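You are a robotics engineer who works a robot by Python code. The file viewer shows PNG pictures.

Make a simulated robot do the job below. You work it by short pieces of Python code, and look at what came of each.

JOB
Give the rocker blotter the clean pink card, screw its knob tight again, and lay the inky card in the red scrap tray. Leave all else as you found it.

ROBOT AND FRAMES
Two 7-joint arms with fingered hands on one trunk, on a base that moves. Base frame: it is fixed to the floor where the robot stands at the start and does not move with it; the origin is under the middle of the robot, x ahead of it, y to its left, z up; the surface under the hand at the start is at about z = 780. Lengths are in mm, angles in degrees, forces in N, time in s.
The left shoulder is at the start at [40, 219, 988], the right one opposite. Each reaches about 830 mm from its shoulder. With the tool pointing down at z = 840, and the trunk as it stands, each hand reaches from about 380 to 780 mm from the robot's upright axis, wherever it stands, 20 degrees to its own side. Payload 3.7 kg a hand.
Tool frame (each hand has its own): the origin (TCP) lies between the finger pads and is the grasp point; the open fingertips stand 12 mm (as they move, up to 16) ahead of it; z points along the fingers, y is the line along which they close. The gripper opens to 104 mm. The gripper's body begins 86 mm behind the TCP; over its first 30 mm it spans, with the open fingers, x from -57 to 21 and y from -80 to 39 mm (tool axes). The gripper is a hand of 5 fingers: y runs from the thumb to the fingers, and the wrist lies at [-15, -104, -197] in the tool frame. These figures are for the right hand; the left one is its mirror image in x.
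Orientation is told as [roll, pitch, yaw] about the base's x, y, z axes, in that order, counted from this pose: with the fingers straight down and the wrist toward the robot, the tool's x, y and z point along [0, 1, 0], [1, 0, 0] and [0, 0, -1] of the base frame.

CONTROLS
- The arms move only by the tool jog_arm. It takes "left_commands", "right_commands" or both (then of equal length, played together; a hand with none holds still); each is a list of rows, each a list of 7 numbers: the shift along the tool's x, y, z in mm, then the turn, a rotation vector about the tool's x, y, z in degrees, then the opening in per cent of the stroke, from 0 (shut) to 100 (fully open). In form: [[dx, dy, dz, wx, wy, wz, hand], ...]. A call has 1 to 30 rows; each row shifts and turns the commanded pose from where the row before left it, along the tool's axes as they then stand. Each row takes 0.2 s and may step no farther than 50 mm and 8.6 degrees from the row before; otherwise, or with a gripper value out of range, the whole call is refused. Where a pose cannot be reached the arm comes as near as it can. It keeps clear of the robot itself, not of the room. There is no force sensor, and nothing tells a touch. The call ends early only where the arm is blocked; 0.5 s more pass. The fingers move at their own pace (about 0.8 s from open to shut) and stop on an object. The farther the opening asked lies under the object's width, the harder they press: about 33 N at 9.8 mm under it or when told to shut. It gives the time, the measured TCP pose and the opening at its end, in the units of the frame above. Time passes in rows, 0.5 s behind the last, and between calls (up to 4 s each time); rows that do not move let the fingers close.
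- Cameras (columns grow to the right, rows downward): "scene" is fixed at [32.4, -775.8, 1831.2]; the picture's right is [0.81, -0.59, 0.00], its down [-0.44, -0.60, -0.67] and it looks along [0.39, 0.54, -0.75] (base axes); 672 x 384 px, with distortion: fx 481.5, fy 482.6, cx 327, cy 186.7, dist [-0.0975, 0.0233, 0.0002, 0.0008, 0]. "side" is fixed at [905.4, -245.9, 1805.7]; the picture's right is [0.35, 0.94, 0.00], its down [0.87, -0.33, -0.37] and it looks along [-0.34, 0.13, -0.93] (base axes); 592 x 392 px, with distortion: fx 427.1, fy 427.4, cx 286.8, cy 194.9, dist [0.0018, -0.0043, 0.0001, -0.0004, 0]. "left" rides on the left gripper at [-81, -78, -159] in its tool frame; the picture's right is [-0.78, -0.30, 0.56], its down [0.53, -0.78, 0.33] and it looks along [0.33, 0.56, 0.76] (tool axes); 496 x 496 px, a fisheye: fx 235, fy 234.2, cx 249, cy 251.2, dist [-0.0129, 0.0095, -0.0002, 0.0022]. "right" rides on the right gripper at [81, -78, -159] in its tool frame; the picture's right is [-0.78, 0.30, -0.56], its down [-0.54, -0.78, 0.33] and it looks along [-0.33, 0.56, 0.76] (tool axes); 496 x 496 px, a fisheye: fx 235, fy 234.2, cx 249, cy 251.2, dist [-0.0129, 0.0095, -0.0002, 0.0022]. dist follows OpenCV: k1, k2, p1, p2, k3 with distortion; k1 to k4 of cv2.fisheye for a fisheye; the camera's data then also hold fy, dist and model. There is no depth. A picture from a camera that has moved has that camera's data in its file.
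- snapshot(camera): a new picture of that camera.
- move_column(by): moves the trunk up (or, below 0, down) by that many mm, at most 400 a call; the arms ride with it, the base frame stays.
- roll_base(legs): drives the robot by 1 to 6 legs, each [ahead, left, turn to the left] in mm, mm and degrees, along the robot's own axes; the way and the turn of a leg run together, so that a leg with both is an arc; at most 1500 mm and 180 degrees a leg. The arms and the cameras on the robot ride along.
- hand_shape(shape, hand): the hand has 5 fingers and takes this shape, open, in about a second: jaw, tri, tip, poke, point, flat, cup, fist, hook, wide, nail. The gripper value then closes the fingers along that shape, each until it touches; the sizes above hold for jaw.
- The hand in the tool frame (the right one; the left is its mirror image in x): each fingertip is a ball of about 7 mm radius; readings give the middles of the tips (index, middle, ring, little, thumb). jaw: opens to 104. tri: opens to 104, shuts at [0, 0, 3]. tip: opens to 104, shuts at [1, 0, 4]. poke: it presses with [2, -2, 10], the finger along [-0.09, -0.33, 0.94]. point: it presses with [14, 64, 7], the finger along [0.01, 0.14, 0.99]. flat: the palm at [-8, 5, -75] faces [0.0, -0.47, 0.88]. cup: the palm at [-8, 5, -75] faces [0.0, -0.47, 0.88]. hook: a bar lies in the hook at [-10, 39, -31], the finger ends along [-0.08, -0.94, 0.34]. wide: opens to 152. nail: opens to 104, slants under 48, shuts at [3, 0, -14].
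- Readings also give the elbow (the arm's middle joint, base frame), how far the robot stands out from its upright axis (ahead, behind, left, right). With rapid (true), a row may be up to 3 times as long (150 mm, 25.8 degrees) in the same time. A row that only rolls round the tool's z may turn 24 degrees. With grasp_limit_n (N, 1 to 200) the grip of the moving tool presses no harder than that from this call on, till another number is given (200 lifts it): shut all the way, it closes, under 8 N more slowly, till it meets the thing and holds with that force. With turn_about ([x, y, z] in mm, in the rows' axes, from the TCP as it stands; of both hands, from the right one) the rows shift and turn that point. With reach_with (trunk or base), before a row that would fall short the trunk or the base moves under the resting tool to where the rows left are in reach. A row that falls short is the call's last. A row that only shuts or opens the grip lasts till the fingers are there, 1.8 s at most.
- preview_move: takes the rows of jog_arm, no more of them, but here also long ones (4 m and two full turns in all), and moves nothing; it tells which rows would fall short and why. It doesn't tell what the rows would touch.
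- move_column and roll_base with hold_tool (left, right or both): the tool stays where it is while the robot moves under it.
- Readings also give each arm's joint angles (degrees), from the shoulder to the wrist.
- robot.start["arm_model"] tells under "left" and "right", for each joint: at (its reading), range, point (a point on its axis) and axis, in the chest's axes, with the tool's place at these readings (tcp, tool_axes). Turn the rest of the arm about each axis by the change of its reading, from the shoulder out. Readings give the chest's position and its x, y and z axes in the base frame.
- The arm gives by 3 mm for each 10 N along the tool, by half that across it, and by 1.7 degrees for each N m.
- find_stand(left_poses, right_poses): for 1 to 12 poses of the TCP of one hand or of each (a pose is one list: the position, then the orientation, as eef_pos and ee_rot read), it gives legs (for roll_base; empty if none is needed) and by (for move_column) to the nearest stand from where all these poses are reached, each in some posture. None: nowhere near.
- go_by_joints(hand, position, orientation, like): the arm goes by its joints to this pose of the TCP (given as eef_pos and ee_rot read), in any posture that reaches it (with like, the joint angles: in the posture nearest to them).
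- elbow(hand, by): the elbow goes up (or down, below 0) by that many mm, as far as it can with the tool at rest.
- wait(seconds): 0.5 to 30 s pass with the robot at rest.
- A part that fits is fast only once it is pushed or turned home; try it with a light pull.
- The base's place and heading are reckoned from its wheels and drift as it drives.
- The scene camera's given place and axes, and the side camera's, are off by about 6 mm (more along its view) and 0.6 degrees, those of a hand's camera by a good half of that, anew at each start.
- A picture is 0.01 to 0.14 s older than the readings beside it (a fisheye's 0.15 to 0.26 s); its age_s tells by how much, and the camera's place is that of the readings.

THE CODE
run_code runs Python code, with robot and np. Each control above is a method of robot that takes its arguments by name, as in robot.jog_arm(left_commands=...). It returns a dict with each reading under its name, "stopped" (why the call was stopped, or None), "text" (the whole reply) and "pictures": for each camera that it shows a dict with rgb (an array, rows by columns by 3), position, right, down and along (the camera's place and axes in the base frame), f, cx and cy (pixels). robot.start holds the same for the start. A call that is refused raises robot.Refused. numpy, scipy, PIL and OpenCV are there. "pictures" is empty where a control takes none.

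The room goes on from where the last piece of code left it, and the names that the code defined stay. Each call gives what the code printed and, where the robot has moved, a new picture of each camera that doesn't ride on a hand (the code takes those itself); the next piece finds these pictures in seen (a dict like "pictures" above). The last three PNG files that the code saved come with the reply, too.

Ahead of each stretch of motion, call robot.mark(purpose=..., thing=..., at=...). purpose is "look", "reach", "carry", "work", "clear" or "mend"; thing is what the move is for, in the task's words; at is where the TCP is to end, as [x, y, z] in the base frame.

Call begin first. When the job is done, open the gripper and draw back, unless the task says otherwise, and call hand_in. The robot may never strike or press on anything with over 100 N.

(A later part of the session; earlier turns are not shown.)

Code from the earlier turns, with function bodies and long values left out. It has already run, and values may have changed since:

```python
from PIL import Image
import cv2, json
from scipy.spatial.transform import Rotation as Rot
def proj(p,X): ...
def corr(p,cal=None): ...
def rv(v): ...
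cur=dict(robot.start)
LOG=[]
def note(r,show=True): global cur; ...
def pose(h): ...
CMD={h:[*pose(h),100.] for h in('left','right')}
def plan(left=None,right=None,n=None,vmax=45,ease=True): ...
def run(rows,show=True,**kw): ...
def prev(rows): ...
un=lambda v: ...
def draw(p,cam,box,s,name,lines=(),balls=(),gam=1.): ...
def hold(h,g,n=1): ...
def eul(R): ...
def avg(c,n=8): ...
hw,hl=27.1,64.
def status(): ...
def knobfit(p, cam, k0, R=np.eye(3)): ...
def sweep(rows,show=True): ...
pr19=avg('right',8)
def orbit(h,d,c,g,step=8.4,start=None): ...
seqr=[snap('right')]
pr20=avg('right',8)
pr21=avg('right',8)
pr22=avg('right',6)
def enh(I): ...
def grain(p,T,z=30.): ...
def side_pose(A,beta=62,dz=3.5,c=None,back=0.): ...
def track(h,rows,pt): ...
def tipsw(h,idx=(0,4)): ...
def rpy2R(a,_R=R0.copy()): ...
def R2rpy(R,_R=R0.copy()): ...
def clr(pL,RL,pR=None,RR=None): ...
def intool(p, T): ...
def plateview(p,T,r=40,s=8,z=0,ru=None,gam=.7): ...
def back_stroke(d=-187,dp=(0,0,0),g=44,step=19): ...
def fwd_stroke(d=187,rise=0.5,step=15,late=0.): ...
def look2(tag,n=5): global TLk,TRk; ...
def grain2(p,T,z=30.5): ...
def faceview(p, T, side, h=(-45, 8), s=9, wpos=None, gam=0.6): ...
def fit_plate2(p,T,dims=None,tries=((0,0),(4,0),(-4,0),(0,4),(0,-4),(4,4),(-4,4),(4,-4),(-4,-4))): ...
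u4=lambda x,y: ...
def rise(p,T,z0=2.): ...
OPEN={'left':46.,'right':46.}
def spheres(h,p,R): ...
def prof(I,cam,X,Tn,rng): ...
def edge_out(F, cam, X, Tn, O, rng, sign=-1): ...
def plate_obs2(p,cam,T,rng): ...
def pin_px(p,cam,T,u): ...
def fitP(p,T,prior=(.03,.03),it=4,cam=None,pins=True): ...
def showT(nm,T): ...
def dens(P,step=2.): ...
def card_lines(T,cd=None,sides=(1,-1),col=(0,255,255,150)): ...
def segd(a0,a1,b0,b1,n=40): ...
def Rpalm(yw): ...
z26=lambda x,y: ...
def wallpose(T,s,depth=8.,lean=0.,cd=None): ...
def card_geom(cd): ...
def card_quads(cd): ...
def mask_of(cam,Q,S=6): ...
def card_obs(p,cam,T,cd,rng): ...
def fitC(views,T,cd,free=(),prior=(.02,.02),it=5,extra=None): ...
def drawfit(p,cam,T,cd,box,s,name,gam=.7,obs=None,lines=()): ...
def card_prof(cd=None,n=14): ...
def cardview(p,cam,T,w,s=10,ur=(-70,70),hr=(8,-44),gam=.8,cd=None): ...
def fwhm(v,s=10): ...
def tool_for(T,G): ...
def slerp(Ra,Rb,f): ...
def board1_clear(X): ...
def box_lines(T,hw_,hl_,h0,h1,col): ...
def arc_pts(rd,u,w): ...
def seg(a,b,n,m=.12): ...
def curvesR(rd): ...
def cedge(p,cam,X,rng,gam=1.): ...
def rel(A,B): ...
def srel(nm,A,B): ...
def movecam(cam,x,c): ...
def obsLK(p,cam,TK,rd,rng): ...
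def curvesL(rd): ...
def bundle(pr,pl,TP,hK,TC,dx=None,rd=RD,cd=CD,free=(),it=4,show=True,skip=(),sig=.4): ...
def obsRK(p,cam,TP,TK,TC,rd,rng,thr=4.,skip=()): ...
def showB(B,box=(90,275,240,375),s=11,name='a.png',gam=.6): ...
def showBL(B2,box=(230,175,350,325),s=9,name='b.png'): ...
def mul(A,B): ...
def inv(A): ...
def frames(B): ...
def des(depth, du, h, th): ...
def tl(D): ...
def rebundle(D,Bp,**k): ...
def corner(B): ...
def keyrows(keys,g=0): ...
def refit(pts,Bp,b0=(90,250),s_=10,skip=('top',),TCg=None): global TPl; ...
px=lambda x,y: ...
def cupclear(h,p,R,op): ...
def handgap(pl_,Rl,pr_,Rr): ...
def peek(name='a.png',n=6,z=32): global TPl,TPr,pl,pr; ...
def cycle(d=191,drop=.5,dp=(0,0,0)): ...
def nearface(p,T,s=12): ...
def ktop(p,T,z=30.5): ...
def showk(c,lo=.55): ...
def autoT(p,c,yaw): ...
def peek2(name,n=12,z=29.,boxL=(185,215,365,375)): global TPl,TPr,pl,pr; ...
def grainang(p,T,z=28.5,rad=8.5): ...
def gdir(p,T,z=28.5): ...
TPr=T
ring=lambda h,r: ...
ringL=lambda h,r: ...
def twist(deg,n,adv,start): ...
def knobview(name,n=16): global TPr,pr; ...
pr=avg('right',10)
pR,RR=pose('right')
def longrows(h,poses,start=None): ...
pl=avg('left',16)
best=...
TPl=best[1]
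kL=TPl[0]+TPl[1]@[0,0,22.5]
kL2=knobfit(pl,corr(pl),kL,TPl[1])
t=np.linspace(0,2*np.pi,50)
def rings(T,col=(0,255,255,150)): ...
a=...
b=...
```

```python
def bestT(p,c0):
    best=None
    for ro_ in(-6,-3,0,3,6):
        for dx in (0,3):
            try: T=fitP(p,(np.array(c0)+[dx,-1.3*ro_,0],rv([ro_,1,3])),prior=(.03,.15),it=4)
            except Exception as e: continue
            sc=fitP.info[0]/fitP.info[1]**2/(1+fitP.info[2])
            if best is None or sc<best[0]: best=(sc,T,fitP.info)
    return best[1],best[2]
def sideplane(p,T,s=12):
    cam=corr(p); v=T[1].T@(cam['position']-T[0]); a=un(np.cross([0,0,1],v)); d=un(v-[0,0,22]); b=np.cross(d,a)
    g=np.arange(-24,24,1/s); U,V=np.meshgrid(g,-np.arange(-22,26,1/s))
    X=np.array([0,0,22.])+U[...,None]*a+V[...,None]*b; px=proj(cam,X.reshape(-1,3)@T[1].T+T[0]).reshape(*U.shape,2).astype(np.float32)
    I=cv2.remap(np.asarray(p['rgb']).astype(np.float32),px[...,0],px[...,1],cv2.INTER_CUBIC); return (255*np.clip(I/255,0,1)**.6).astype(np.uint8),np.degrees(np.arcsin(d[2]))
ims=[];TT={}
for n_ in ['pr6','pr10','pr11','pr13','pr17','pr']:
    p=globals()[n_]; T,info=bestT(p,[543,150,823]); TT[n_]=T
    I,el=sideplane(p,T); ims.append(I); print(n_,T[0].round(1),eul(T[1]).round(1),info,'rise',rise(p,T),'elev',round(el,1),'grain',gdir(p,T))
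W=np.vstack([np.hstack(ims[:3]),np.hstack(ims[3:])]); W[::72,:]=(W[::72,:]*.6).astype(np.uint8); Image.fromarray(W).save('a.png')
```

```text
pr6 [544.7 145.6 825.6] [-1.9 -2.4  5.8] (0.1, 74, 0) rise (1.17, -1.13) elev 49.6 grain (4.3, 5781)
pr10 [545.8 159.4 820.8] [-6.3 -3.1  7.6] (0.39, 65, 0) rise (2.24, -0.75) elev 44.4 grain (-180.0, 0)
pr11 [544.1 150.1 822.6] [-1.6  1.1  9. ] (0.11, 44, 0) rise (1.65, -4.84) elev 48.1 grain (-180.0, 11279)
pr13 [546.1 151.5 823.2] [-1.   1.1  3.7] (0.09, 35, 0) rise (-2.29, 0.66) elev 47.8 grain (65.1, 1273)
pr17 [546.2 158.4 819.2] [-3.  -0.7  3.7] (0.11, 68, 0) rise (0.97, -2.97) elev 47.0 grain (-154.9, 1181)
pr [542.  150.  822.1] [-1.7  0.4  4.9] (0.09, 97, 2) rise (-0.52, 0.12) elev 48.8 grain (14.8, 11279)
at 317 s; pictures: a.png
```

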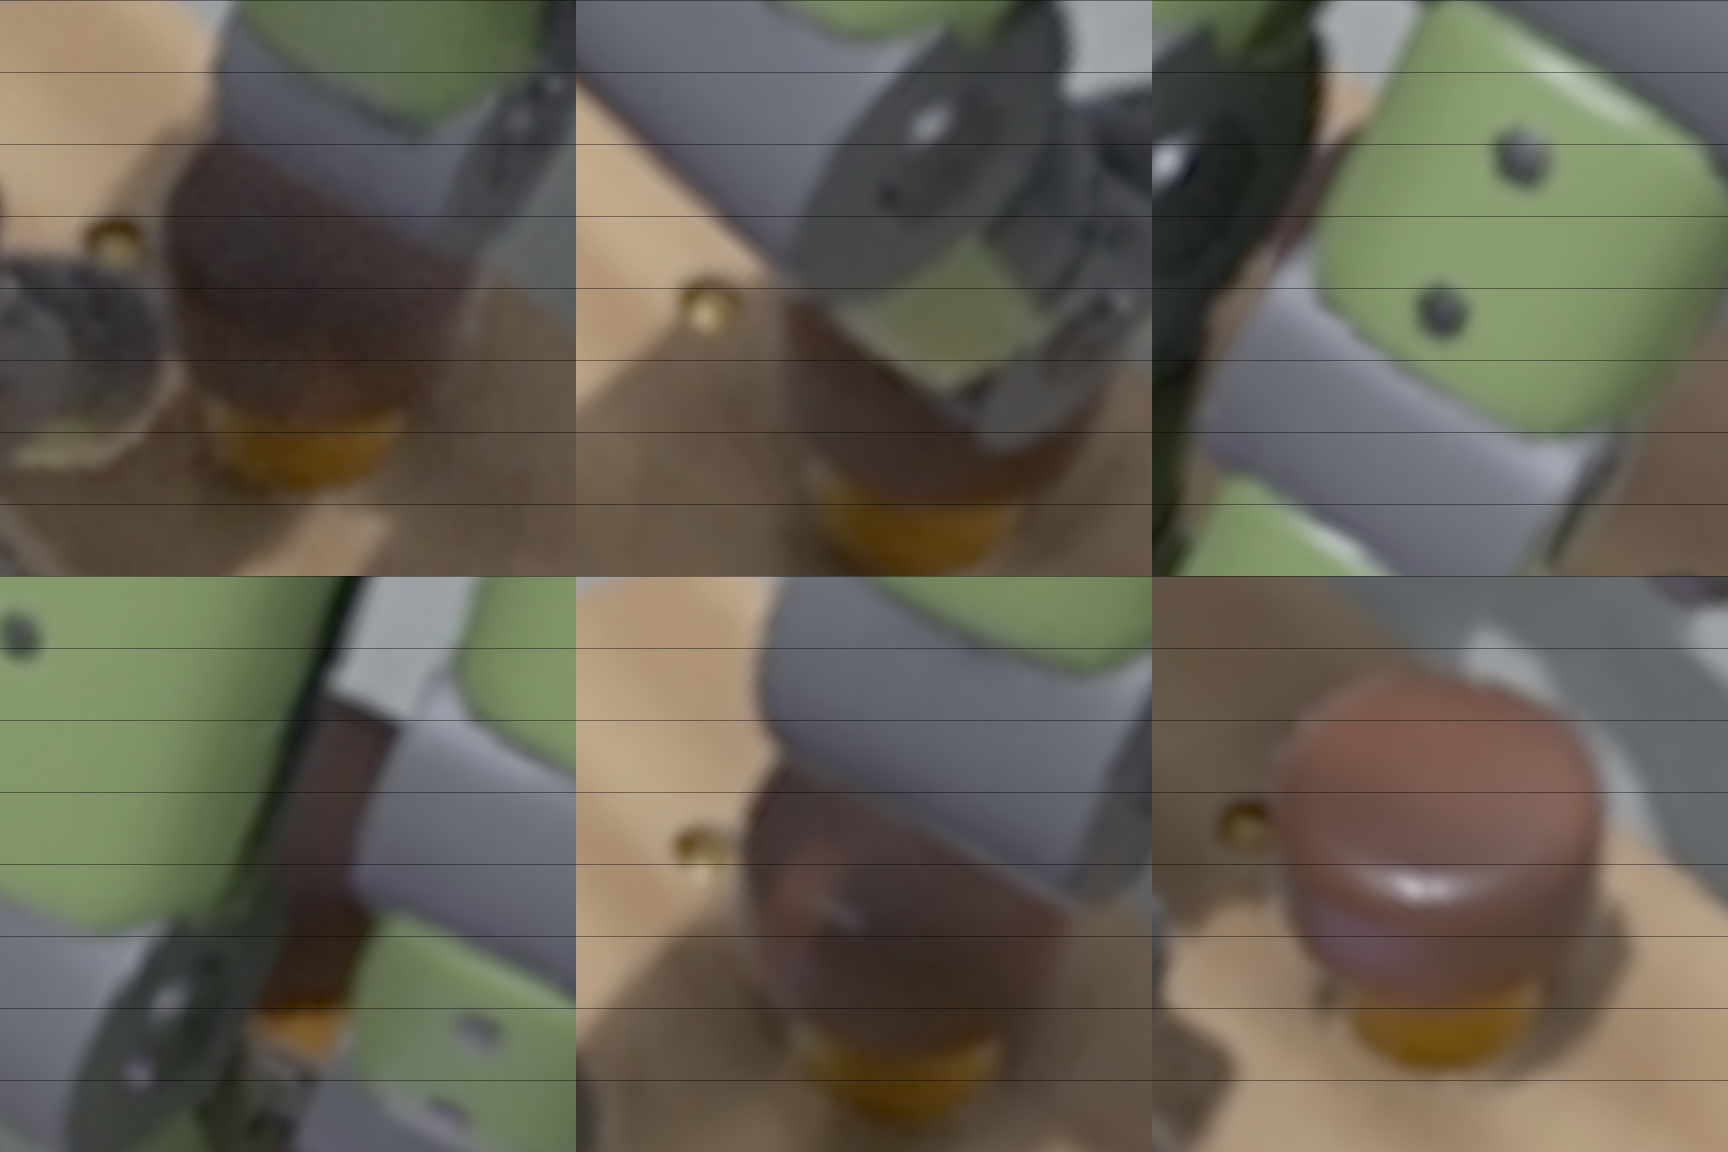

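```python
kn=np.array([542.5,149.,848.3])-np.array([1,.5,4.5])
keys=[(*side_pose(120,56,back=9),50),(*side_pose(145,61,back=3),42),(*side_pose(168,62),40)]
rows=plan(left=keys); prev(rows); OPEN['left']=45; sweep(rows)
st=CMD['left']; p_,R_=st[0].copy(),st[1].copy()
for v in rows['left']:
    p_=p_+R_@np.array(v[:3]); R_=R_@rv(v[3:6]); print((R_.T@(np.array([541.5,148.5,842.3])-p_)).round(1),end=' ')
```

```text
10 rows: every row is in reach
left fingertips at the last pose, as now bent (base frame): [[534.0, 114.0, 848.0], [503.0, 161.0, 880.0], [503.0, 165.0, 898.0], [504.0, 166.0, 912.0], [549.0, 185.0, 848.0]]
closest hands (13.3, 9, 'idxpip', 'thumbip')
{('left', 'cam'): (829, 9, [371.0, 271.0, 851.0]), ('left', 'wrist'): (903, 9, [397.0, 286.0, 951.0]), ('left', 'palm'): (866, 8, [459.0, 183.0, 908.0]), ('left', 'litmcp'): (908, 8, [492.0, 131.0, 920.0])}
[ 2.5  3.6 12.8] [ 0.5  1.1 13.5] [-0.8 -0.1 13.6] [-1.7  0.3 12.4] [-1.8  0.4 10.2] [-1.4  0.1  8.1] [-1.3 -0.   6.8] [-1.2 -0.   5.7] [-1.2 -0.   4.6] [-1.3  0.   4.2]
at 317 s; pictures: scene, side
```

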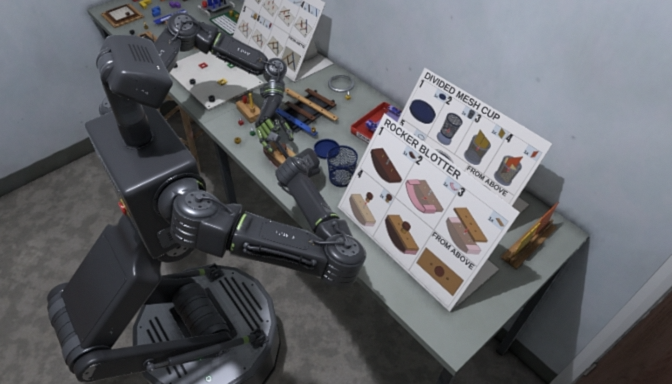

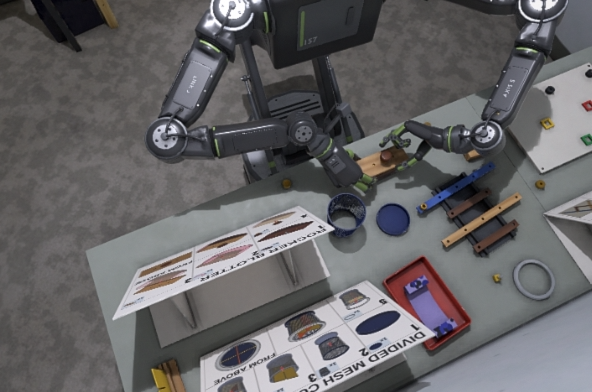

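```python
robot.mark(purpose='reach',thing='knob',at=[538,150,850])
note(robot.hand_shape(shape='tri',hand='left')); CMD['left'][2]=100
keys=[(*side_pose(120,56,back=9),50),(*side_pose(145,61,back=3),42),(*side_pose(168,62),40)]
rows=plan(left=keys); run(rows); status()
pl=avg('left',12); pr=avg('right',12)
T,info=bestT(pr,[542,150,822.5]); print(T[0].round(1),eul(T[1]).round(1),info); TPr=T
def rings(T,col=(0,255,255,150)): return [(T[0]+(np.c_[r*np.cos(t),r*np.sin(t),np.full(50,h)])@T[1].T,col) for r,h in((13.5,18),(13.5,27))]
tp=tipsw('left',(0,1,4)); print(np.round(tp,1))
a=np.array(draw(pl,corr(pl),np.array([215,235,335,345]),8,None,lines=box_lines(TPr,hw,hl,0,-7.4,(255,255,0,90))+rings(TPr),balls=[(x,7) for x in tp],gam=.6))
b=np.array(draw(pr,corr(pr),np.array([125,208,235,318]),8,None,lines=box_lines(TPr,hw,hl,0,-7.4,(255,255,0,90))+rings(TPr),balls=[(x,7) for x in tp],gam=.6))
Image.fromarray(np.hstack([a,b])).save('a.png')
```

```text
t 317.8 stopped: None
  left [547.4, 161.3, 852.6] [50.0, 0.1, -173.4] open 96.3 q [ 106.   36. -125.   90.  -12.   70.    9.]
  right [546.9, 96.6, 816.4] [39.1, -0.1, 4.4] open 41.2 q [  71.   48.  -87.  130. -145.   51.  -75.]
t 320.6 stopped: None
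  left [538.4, 148.9, 850.6] [62.2, -0.2, -102.6] open 40.9 q [  96.   51. -121.  141.   -7.  -36.   21.]
  right [546.9, 96.7, 816.5] [39.1, -0.1, 4.4] open 41.2 q [  71.   48.  -87.  129. -145.   50.  -75.]
  err left [-0.1 -0.2  5.2] [-0.2 -0.2 -0.6]
 t 320.6 psi -102.6 Lerr [-0.1 -0.2  5.2] [-0.2 -0.2 -0.6] Rerr [0.3 0.9 2.6] [ 0.1 -0.1  0.4]
    L [[-8.9, 28.2, 3.6], [8.5, 27.6, 3.6], [25.4, -7.6, -55.0], [0.1, -29.9, 3.1]] R [[8.8, 29.6, 4.7], [-9.4, 30.3, 4.2], [0.2, -31.8, 2.7]]
[542.4 150.7 823. ] [-2.   1.6  3.9] (0.1, 56, 0)
[[531.3 121.6 841.1]
 [539.4 120.4 856.5]
 [547.6 177.5 849.1]]
at 321 s; pictures: scene, side, a.png
```

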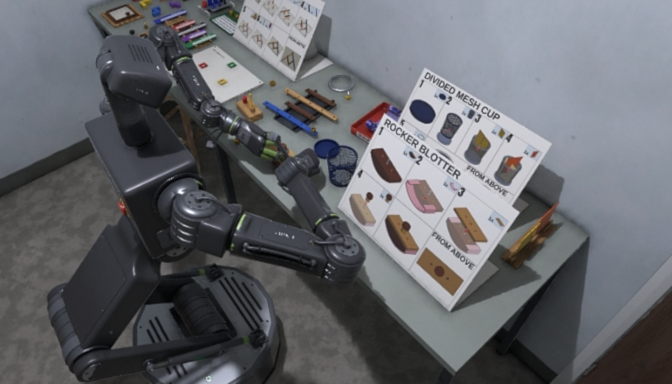

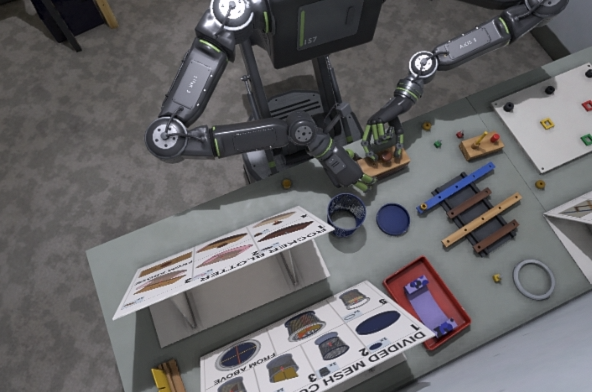

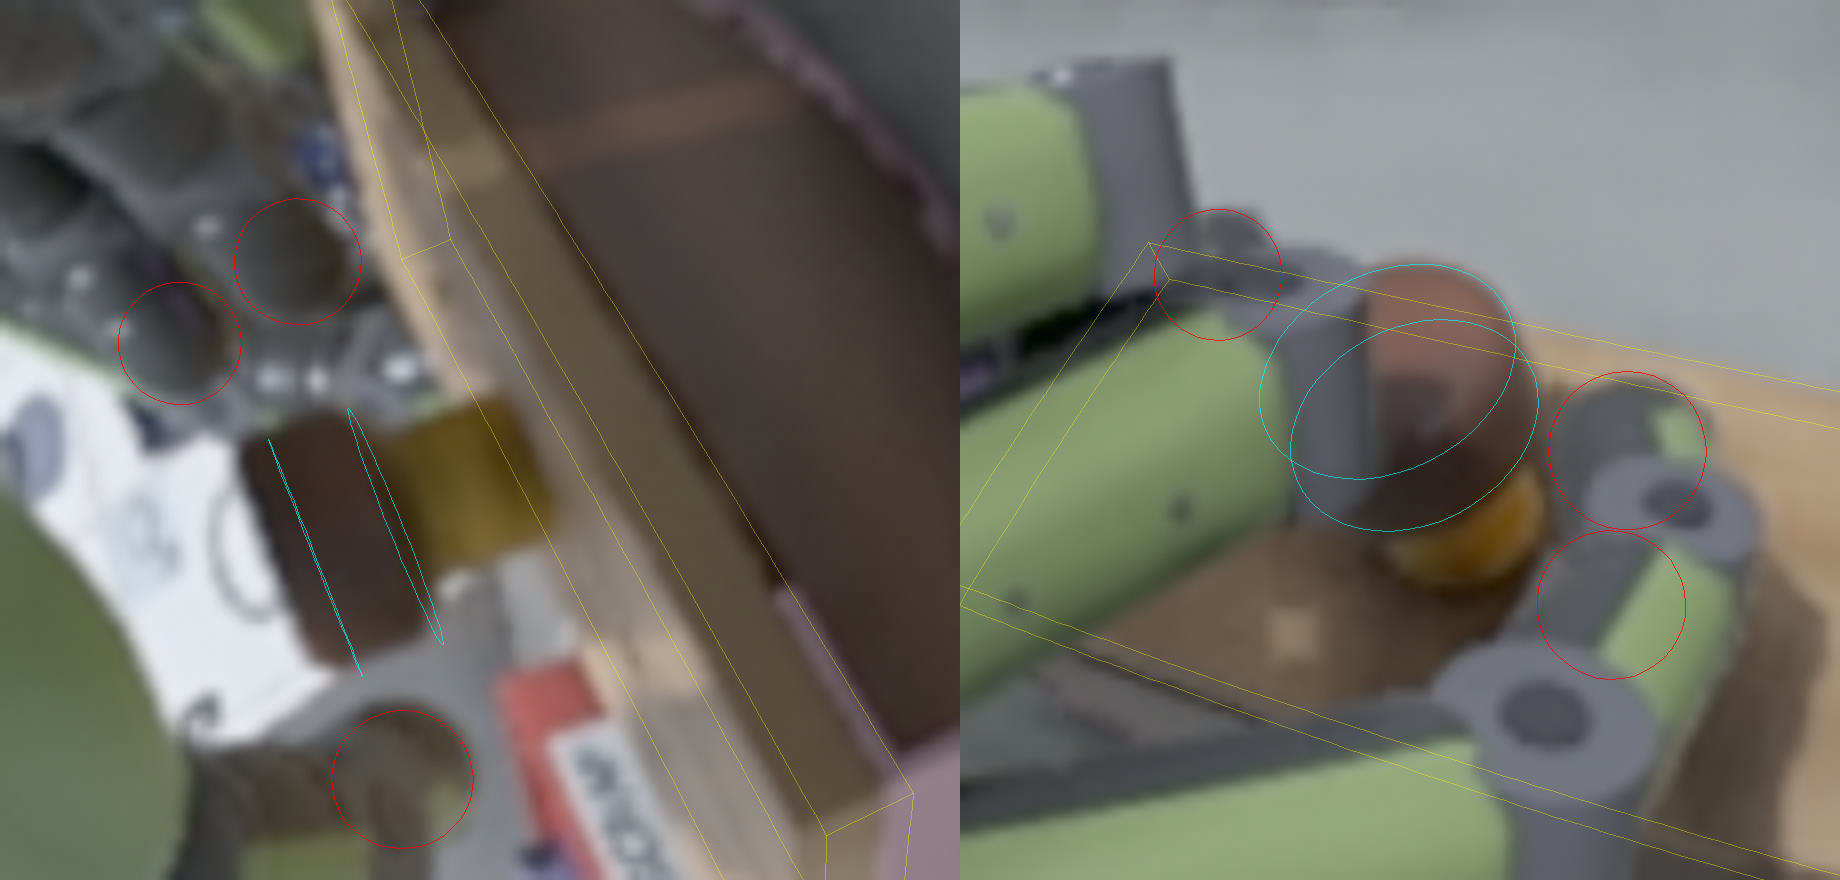

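```python
robot.mark(purpose='work',thing='knob',at=[539,152,850])
c=np.array([541.1,149.6,844.])
rows={'left':hold('left',0)+orbit('left',-30,c,0,step=6.01)}
run(rows,grasp_limit_n=60); status()
def look2(name,n=8):
    global pl,pr
    pl=avg('left',n); pr=avg('right',n); tp=tipsw('left',(0,1,4)); print(np.round(tp,1))
    a=np.array(draw(pl,corr(pl),np.array([215,235,335,345]),8,None,balls=[(x,7) for x in tp],gam=.55))
    b=np.array(draw(pr,corr(pr),np.array([125,208,235,318]),8,None,lines=box_lines(TPr,hw,hl,0,-7.4,(255,255,0,90))+rings(TPr),balls=[(x,7) for x in tp],gam=.55))
    Image.fromarray(np.hstack([a,b])).save(name)
look2('a.png')
```

```text
t 323.0 stopped: None
  left [539.2, 154.2, 848.5] [62.1, 0.0, -132.6] open 11.5 q [ 100.   57. -122.  124.  -11.   15.   14.]
  right [547.7, 95.2, 814.8] [39.0, 0.4, 3.9] open 41.0 q [  71.   48.  -87.  129. -145.   51.  -75.]
  err left [0.6 3.7 3.1] [-0.1 -0.1 -0.6]
 t 323.0 psi -132.6 Lerr [0.6 3.7 3.1] [-0.1 -0.1 -0.6] Rerr [ 1.1 -0.6  0.9] [-0.   0.4 -0.1]
    L [[-8.3, 7.2, 1.6], [8.7, 14.3, 4.5], [25.7, -6.8, -63.3], [1.5, -17.7, 2.4]] R [[7.2, 30.1, 4.0], [-9.5, 29.6, 4.5], [0.9, -31.4, 2.5]]
[[532.5 150.6 840.4]
 [535.4 138.2 854.1]
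 [553.3 165.3 848.7]]
at 323 s; pictures: scene, side, a.png
```

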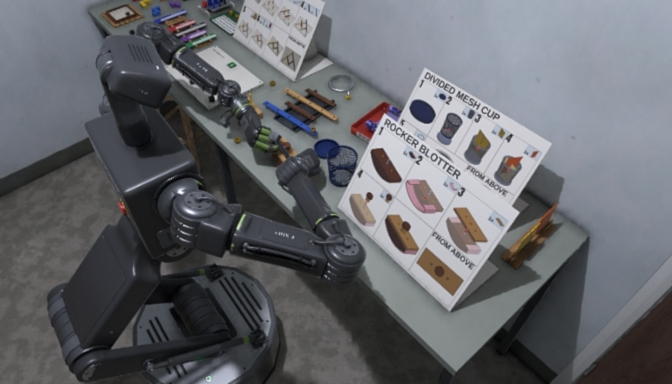

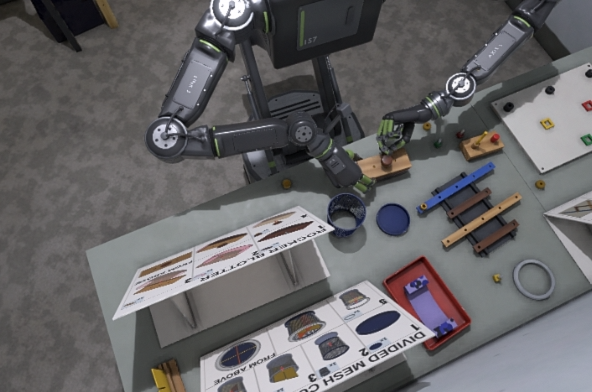

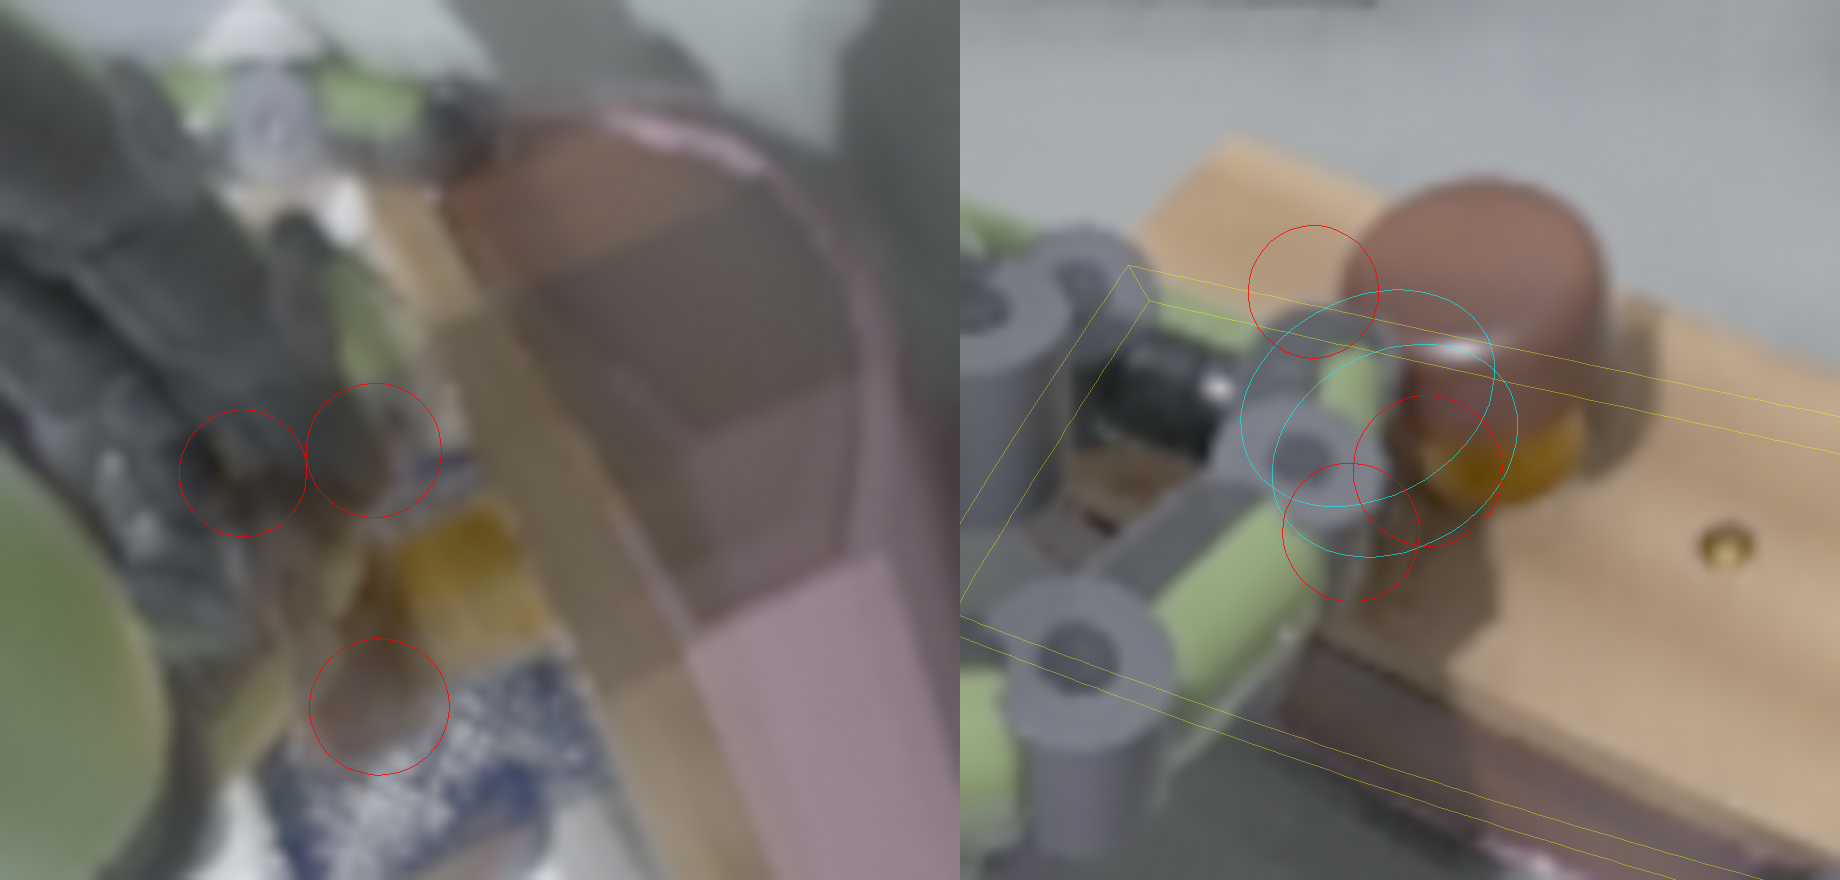

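```python
pr=avg('right',16); pl=avg('left',8); status()
best=None
for yw in (-12,-8,-4,0):
  for ro_ in(-3,0,3,6):
    for dx in (0,4):
      try: T=fitP(pr,(np.array([550+dx,147-1.3*ro_,823.]),rv([ro_,1,yw])),prior=(.03,.15),it=5)
      except Exception as e: continue
      sc=fitP.info[0]/fitP.info[1]**2/(1+fitP.info[2])
      if best is None or sc<best[0]: best=(sc,T,fitP.info)
TPr=best[1]; print(TPr[0].round(1),eul(TPr[1]).round(1),best[2],'grain',gdir(pr,TPr),'rise',rise(pr,TPr))
I,c_=ktop(pr,TPr,z=28.5); kk=np.vstack([np.clip((I-25)*2.4,0,255),showk(c_,.4)]).astype(np.uint8)
b=np.array(draw(pr,corr(pr),np.array([112,204,285,340]),5,None,lines=box_lines(TPr,hw,hl,0,-7.4,(255,255,0,60)),balls=[(x,7) for x in tipsw('left',(0,1,4))],gam=.6))
Image.fromarray(np.hstack([b,kk])).resize((1808,1020),Image.BICUBIC).save('a.png')
im=np.hstack([np.clip(255*(np.asarray(p['rgb'],float)/255)**.7,0,255).astype(np.uint8) for p in (pl,pr)])
Image.fromarray(im).resize((1984,992),Image.BICUBIC).save('hands_now.png')
```

```text
t 323.0 psi -132.6 Lerr [0.6 3.7 3.1] [-0.1 -0.1 -0.6] Rerr [ 1.1 -0.6  0.9] [-0.   0.4 -0.1]
    L [[-8.3, 7.2, 1.6], [8.7, 14.3, 4.5], [25.7, -6.8, -63.3], [1.5, -17.7, 2.4]] R [[7.2, 30.1, 4.0], [-9.5, 29.6, 4.5], [0.9, -31.4, 2.5]]
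[553.5 147.3 827.4] [ 3.   7.5 -3.9] (0.07, 83, 1) grain (20.8, 11279) rise (-0.52, 0.03)
at 323 s; pictures: a.png, hands_now.png
```

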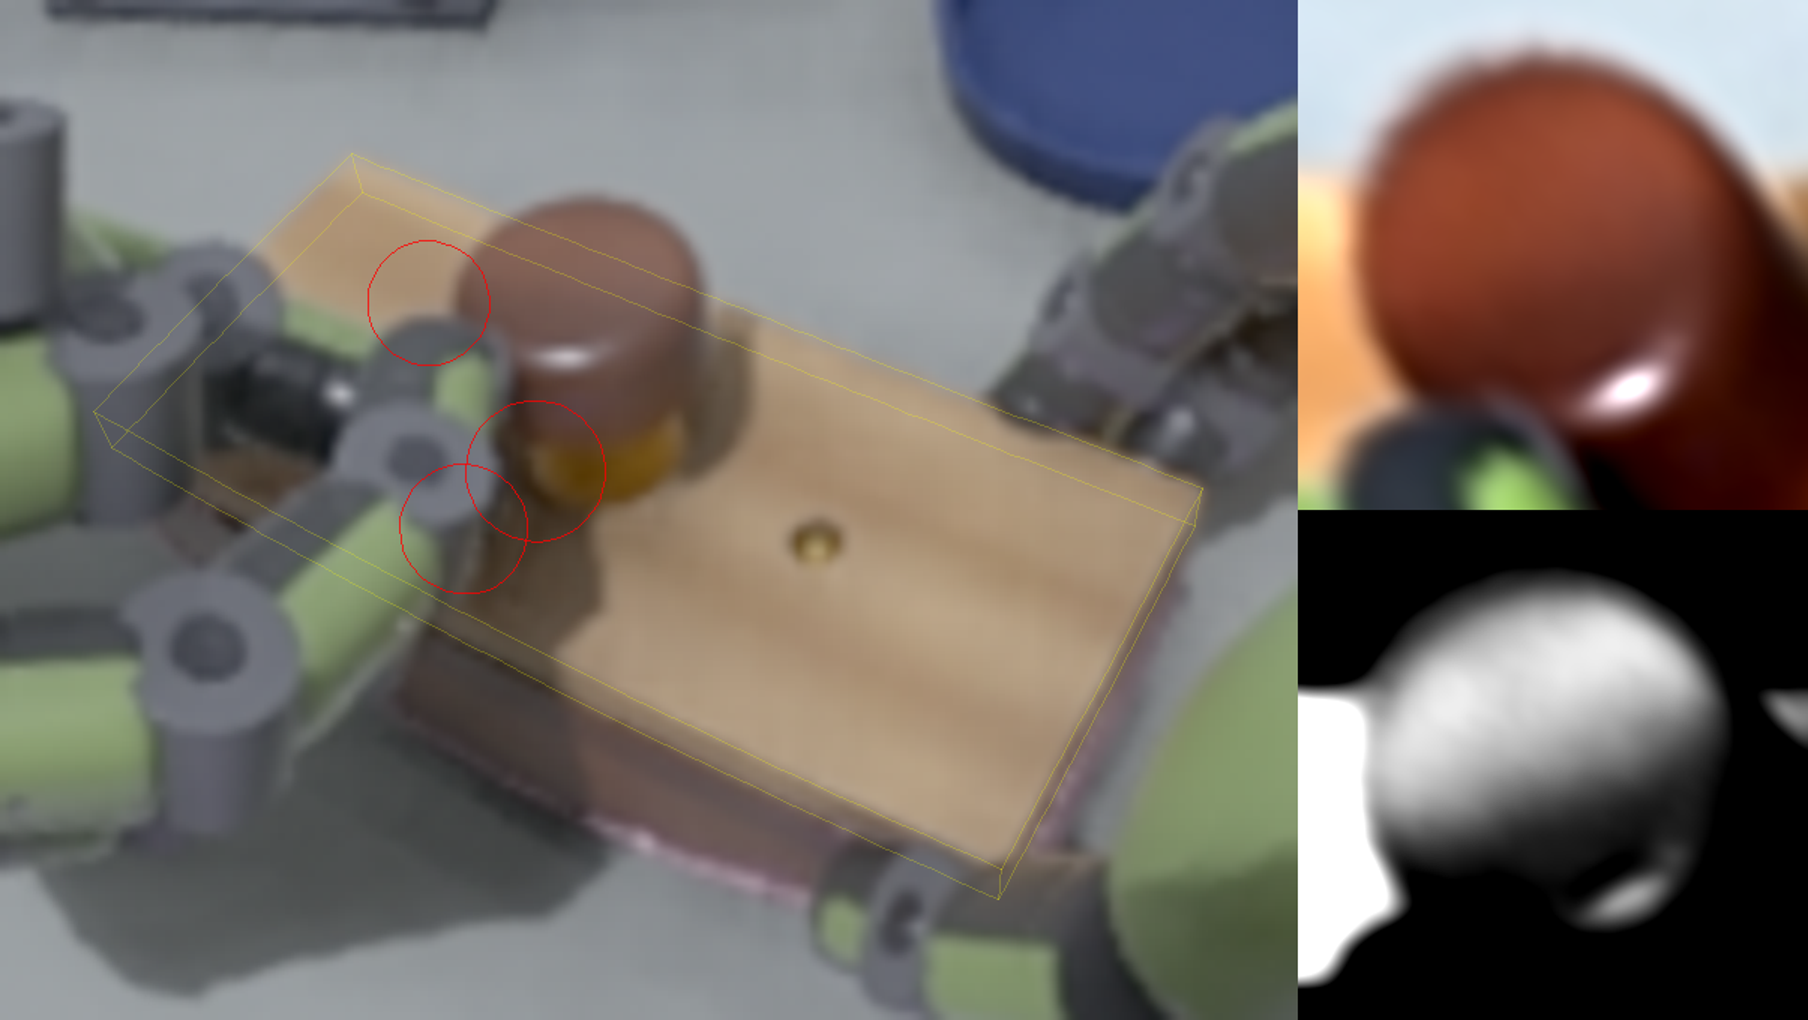

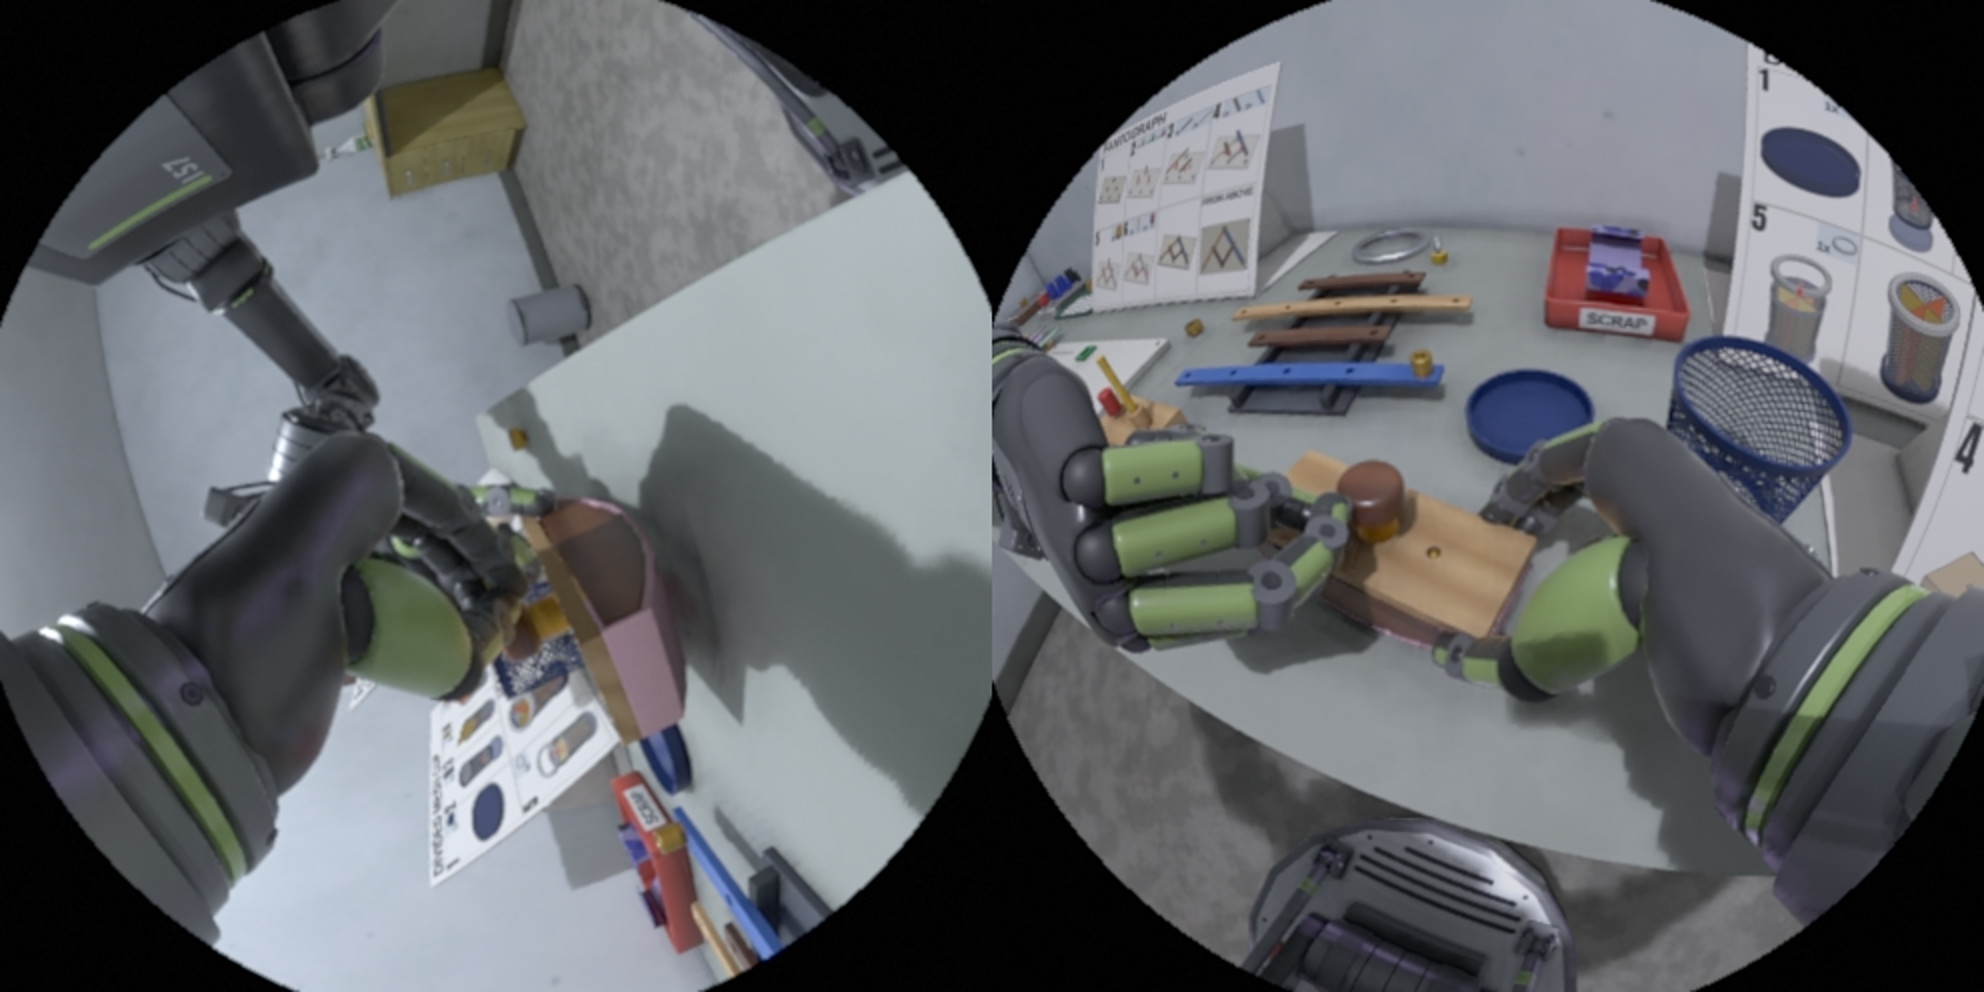

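```python
prE,TPrE=pr,TPr
ims=[]
for n_,p in [('pr19',pr19),('s0',seqr[0]),('s1',seqr[1]),('s2',seqr[2]),('pr20',pr20),('pr21',pr21),('pr22',pr22)]:
    best=None
    for yw in (0,4,8,12):
      for ro_ in(-3,0,3):
        for dx in (-3,1):
          try: T=fitP(p,(np.array([545+dx,151-1.3*ro_,823.]),rv([ro_,0,yw])),prior=(.03,.15),it=5)
          except Exception as e: continue
          sc=fitP.info[0]/fitP.info[1]**2/(1+fitP.info[2])
          if best is None or sc<best[0]: best=(sc,T,fitP.info)
    T=best[1]; print(n_,T[0].round(1),eul(T[1]).round(1),best[2],'grain',gdir(p,T))
    I,c_=ktop(p,T,z=28.5); kk=np.vstack([np.clip((I-25)*2.4,0,255),showk(c_,.4)]).astype(np.uint8)
    b=np.array(draw(p,corr(p),np.array([112,214,285,350]),5,None,lines=box_lines(T,hw,hl,0,-7.4,(255,255,0,90)),gam=.6))
    ims.append(np.array(Image.fromarray(np.hstack([b,kk])).resize((904,510),Image.BICUBIC)))
ims.append(ims[-1]*0)
Image.fromarray(np.vstack([np.hstack(ims[i:i+2]) for i in (0,2,4,6)])).save('a.png')
for i in (299,332,339,342,347,352,373,404): 
    c=LOG[i]; print(c['time_s'],c['right_eef_pos'],c['right_ee_rot'],c['right_shape'],c['right_opening'],[c['right_fingertips'][j] for j in (0,1,2,4)])
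```

```text
pr19 [543.7 151.2 823.7] [-0.4  1.2  5.2] (0.1, 95, 1) grain (-0.3, 11279)
s0 [543.2 150.5 824.2] [-0.4  1.6  5.3] (0.18, 73, 1) grain (5.3, 2288)
s1 [544.4 151.7 823.2] [0.2 0.9 6.6] (0.1, 60, 2) grain (24.4, 3137)
s2 [542.4 127.3 830. ] [3.1 4.7 8.5] (0.11, 38, 1) grain (-160.8, 6179)
pr20 [544.2 152.  822.3] [0.7 0.1 6.4] (0.1, 39, 0) grain (22.8, 928)
pr21 [545.  152.3 820.7] [-0.6 -0.2  4.8] (0.11, 38, 0) grain (61.6, 731)
pr22 [543.7 153.8 823.9] [-1.  -0.3  6.5] (0.1, 98, 1) grain (34.5, 11279)
74.8 [547.9, 117.7, 806.3] [41.9, 0.1, 7.1] tri 39.9 [[7.5, 30.5, 3.6], [-9.3, 29.5, 3.7], [-25.1, -3.9, -65.3], [-0.3, -32.0, 3.0]]
77.3 [549.1, 117.2, 806.9] [42.0, 0.1, 7.1] tri 39.9 [[7.5, 30.5, 3.6], [-9.3, 29.5, 3.7], [-25.1, -3.9, -65.3], [-0.3, -32.0, 3.0]]
78.0 [549.1, 117.0, 806.6] [42.0, 0.1, 7.1] tri 39.9 [[7.5, 30.5, 3.6], [-9.3, 29.5, 3.7], [-25.1, -3.9, -65.3], [-0.3, -31.9, 3.2]]
78.8 [548.2, 118.4, 806.7] [41.9, 0.3, 7.4] tri 39.3 [[9.6, 30.8, 4.3], [-8.1, 30.8, 5.0], [-25.1, -3.9, -65.3], [-0.6, -31.4, 2.5]]
80.1 [548.1, 117.6, 806.7] [41.9, 0.2, 7.4] tri 39.4 [[9.6, 30.8, 4.3], [-9.1, 31.6, 4.2], [-25.1, -3.9, -65.3], [-1.3, -32.2, 2.9]]
81.3 [547.9, 117.1, 806.2] [41.9, 0.1, 7.5] tri 39.4 [[9.6, 29.7, 4.2], [-9.3, 29.2, 3.7], [-25.1, -3.9, -65.3], [0.1, -31.5, 3.2]]
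83.8 [549.1, 117.8, 805.7] [41.9, 0.1, 7.4] tri 39.1 [[7.4, 30.6, 3.6], [-9.3, 29.2, 3.7], [-25.1, -3.9, -65.3], [0.1, -31.5, 3.2]]
85.2 [549.4, 116.5, 806.6] [42.0, 0.0, 7.1] tri 39.2 [[8.2, 29.9, 3.0], [-8.3, 29.1, 3.8], [-25.1, -3.9, -65.3], [2.4, -33.2, 2.8]]
at 323 s; pictures: none, as the robot has not moved
```

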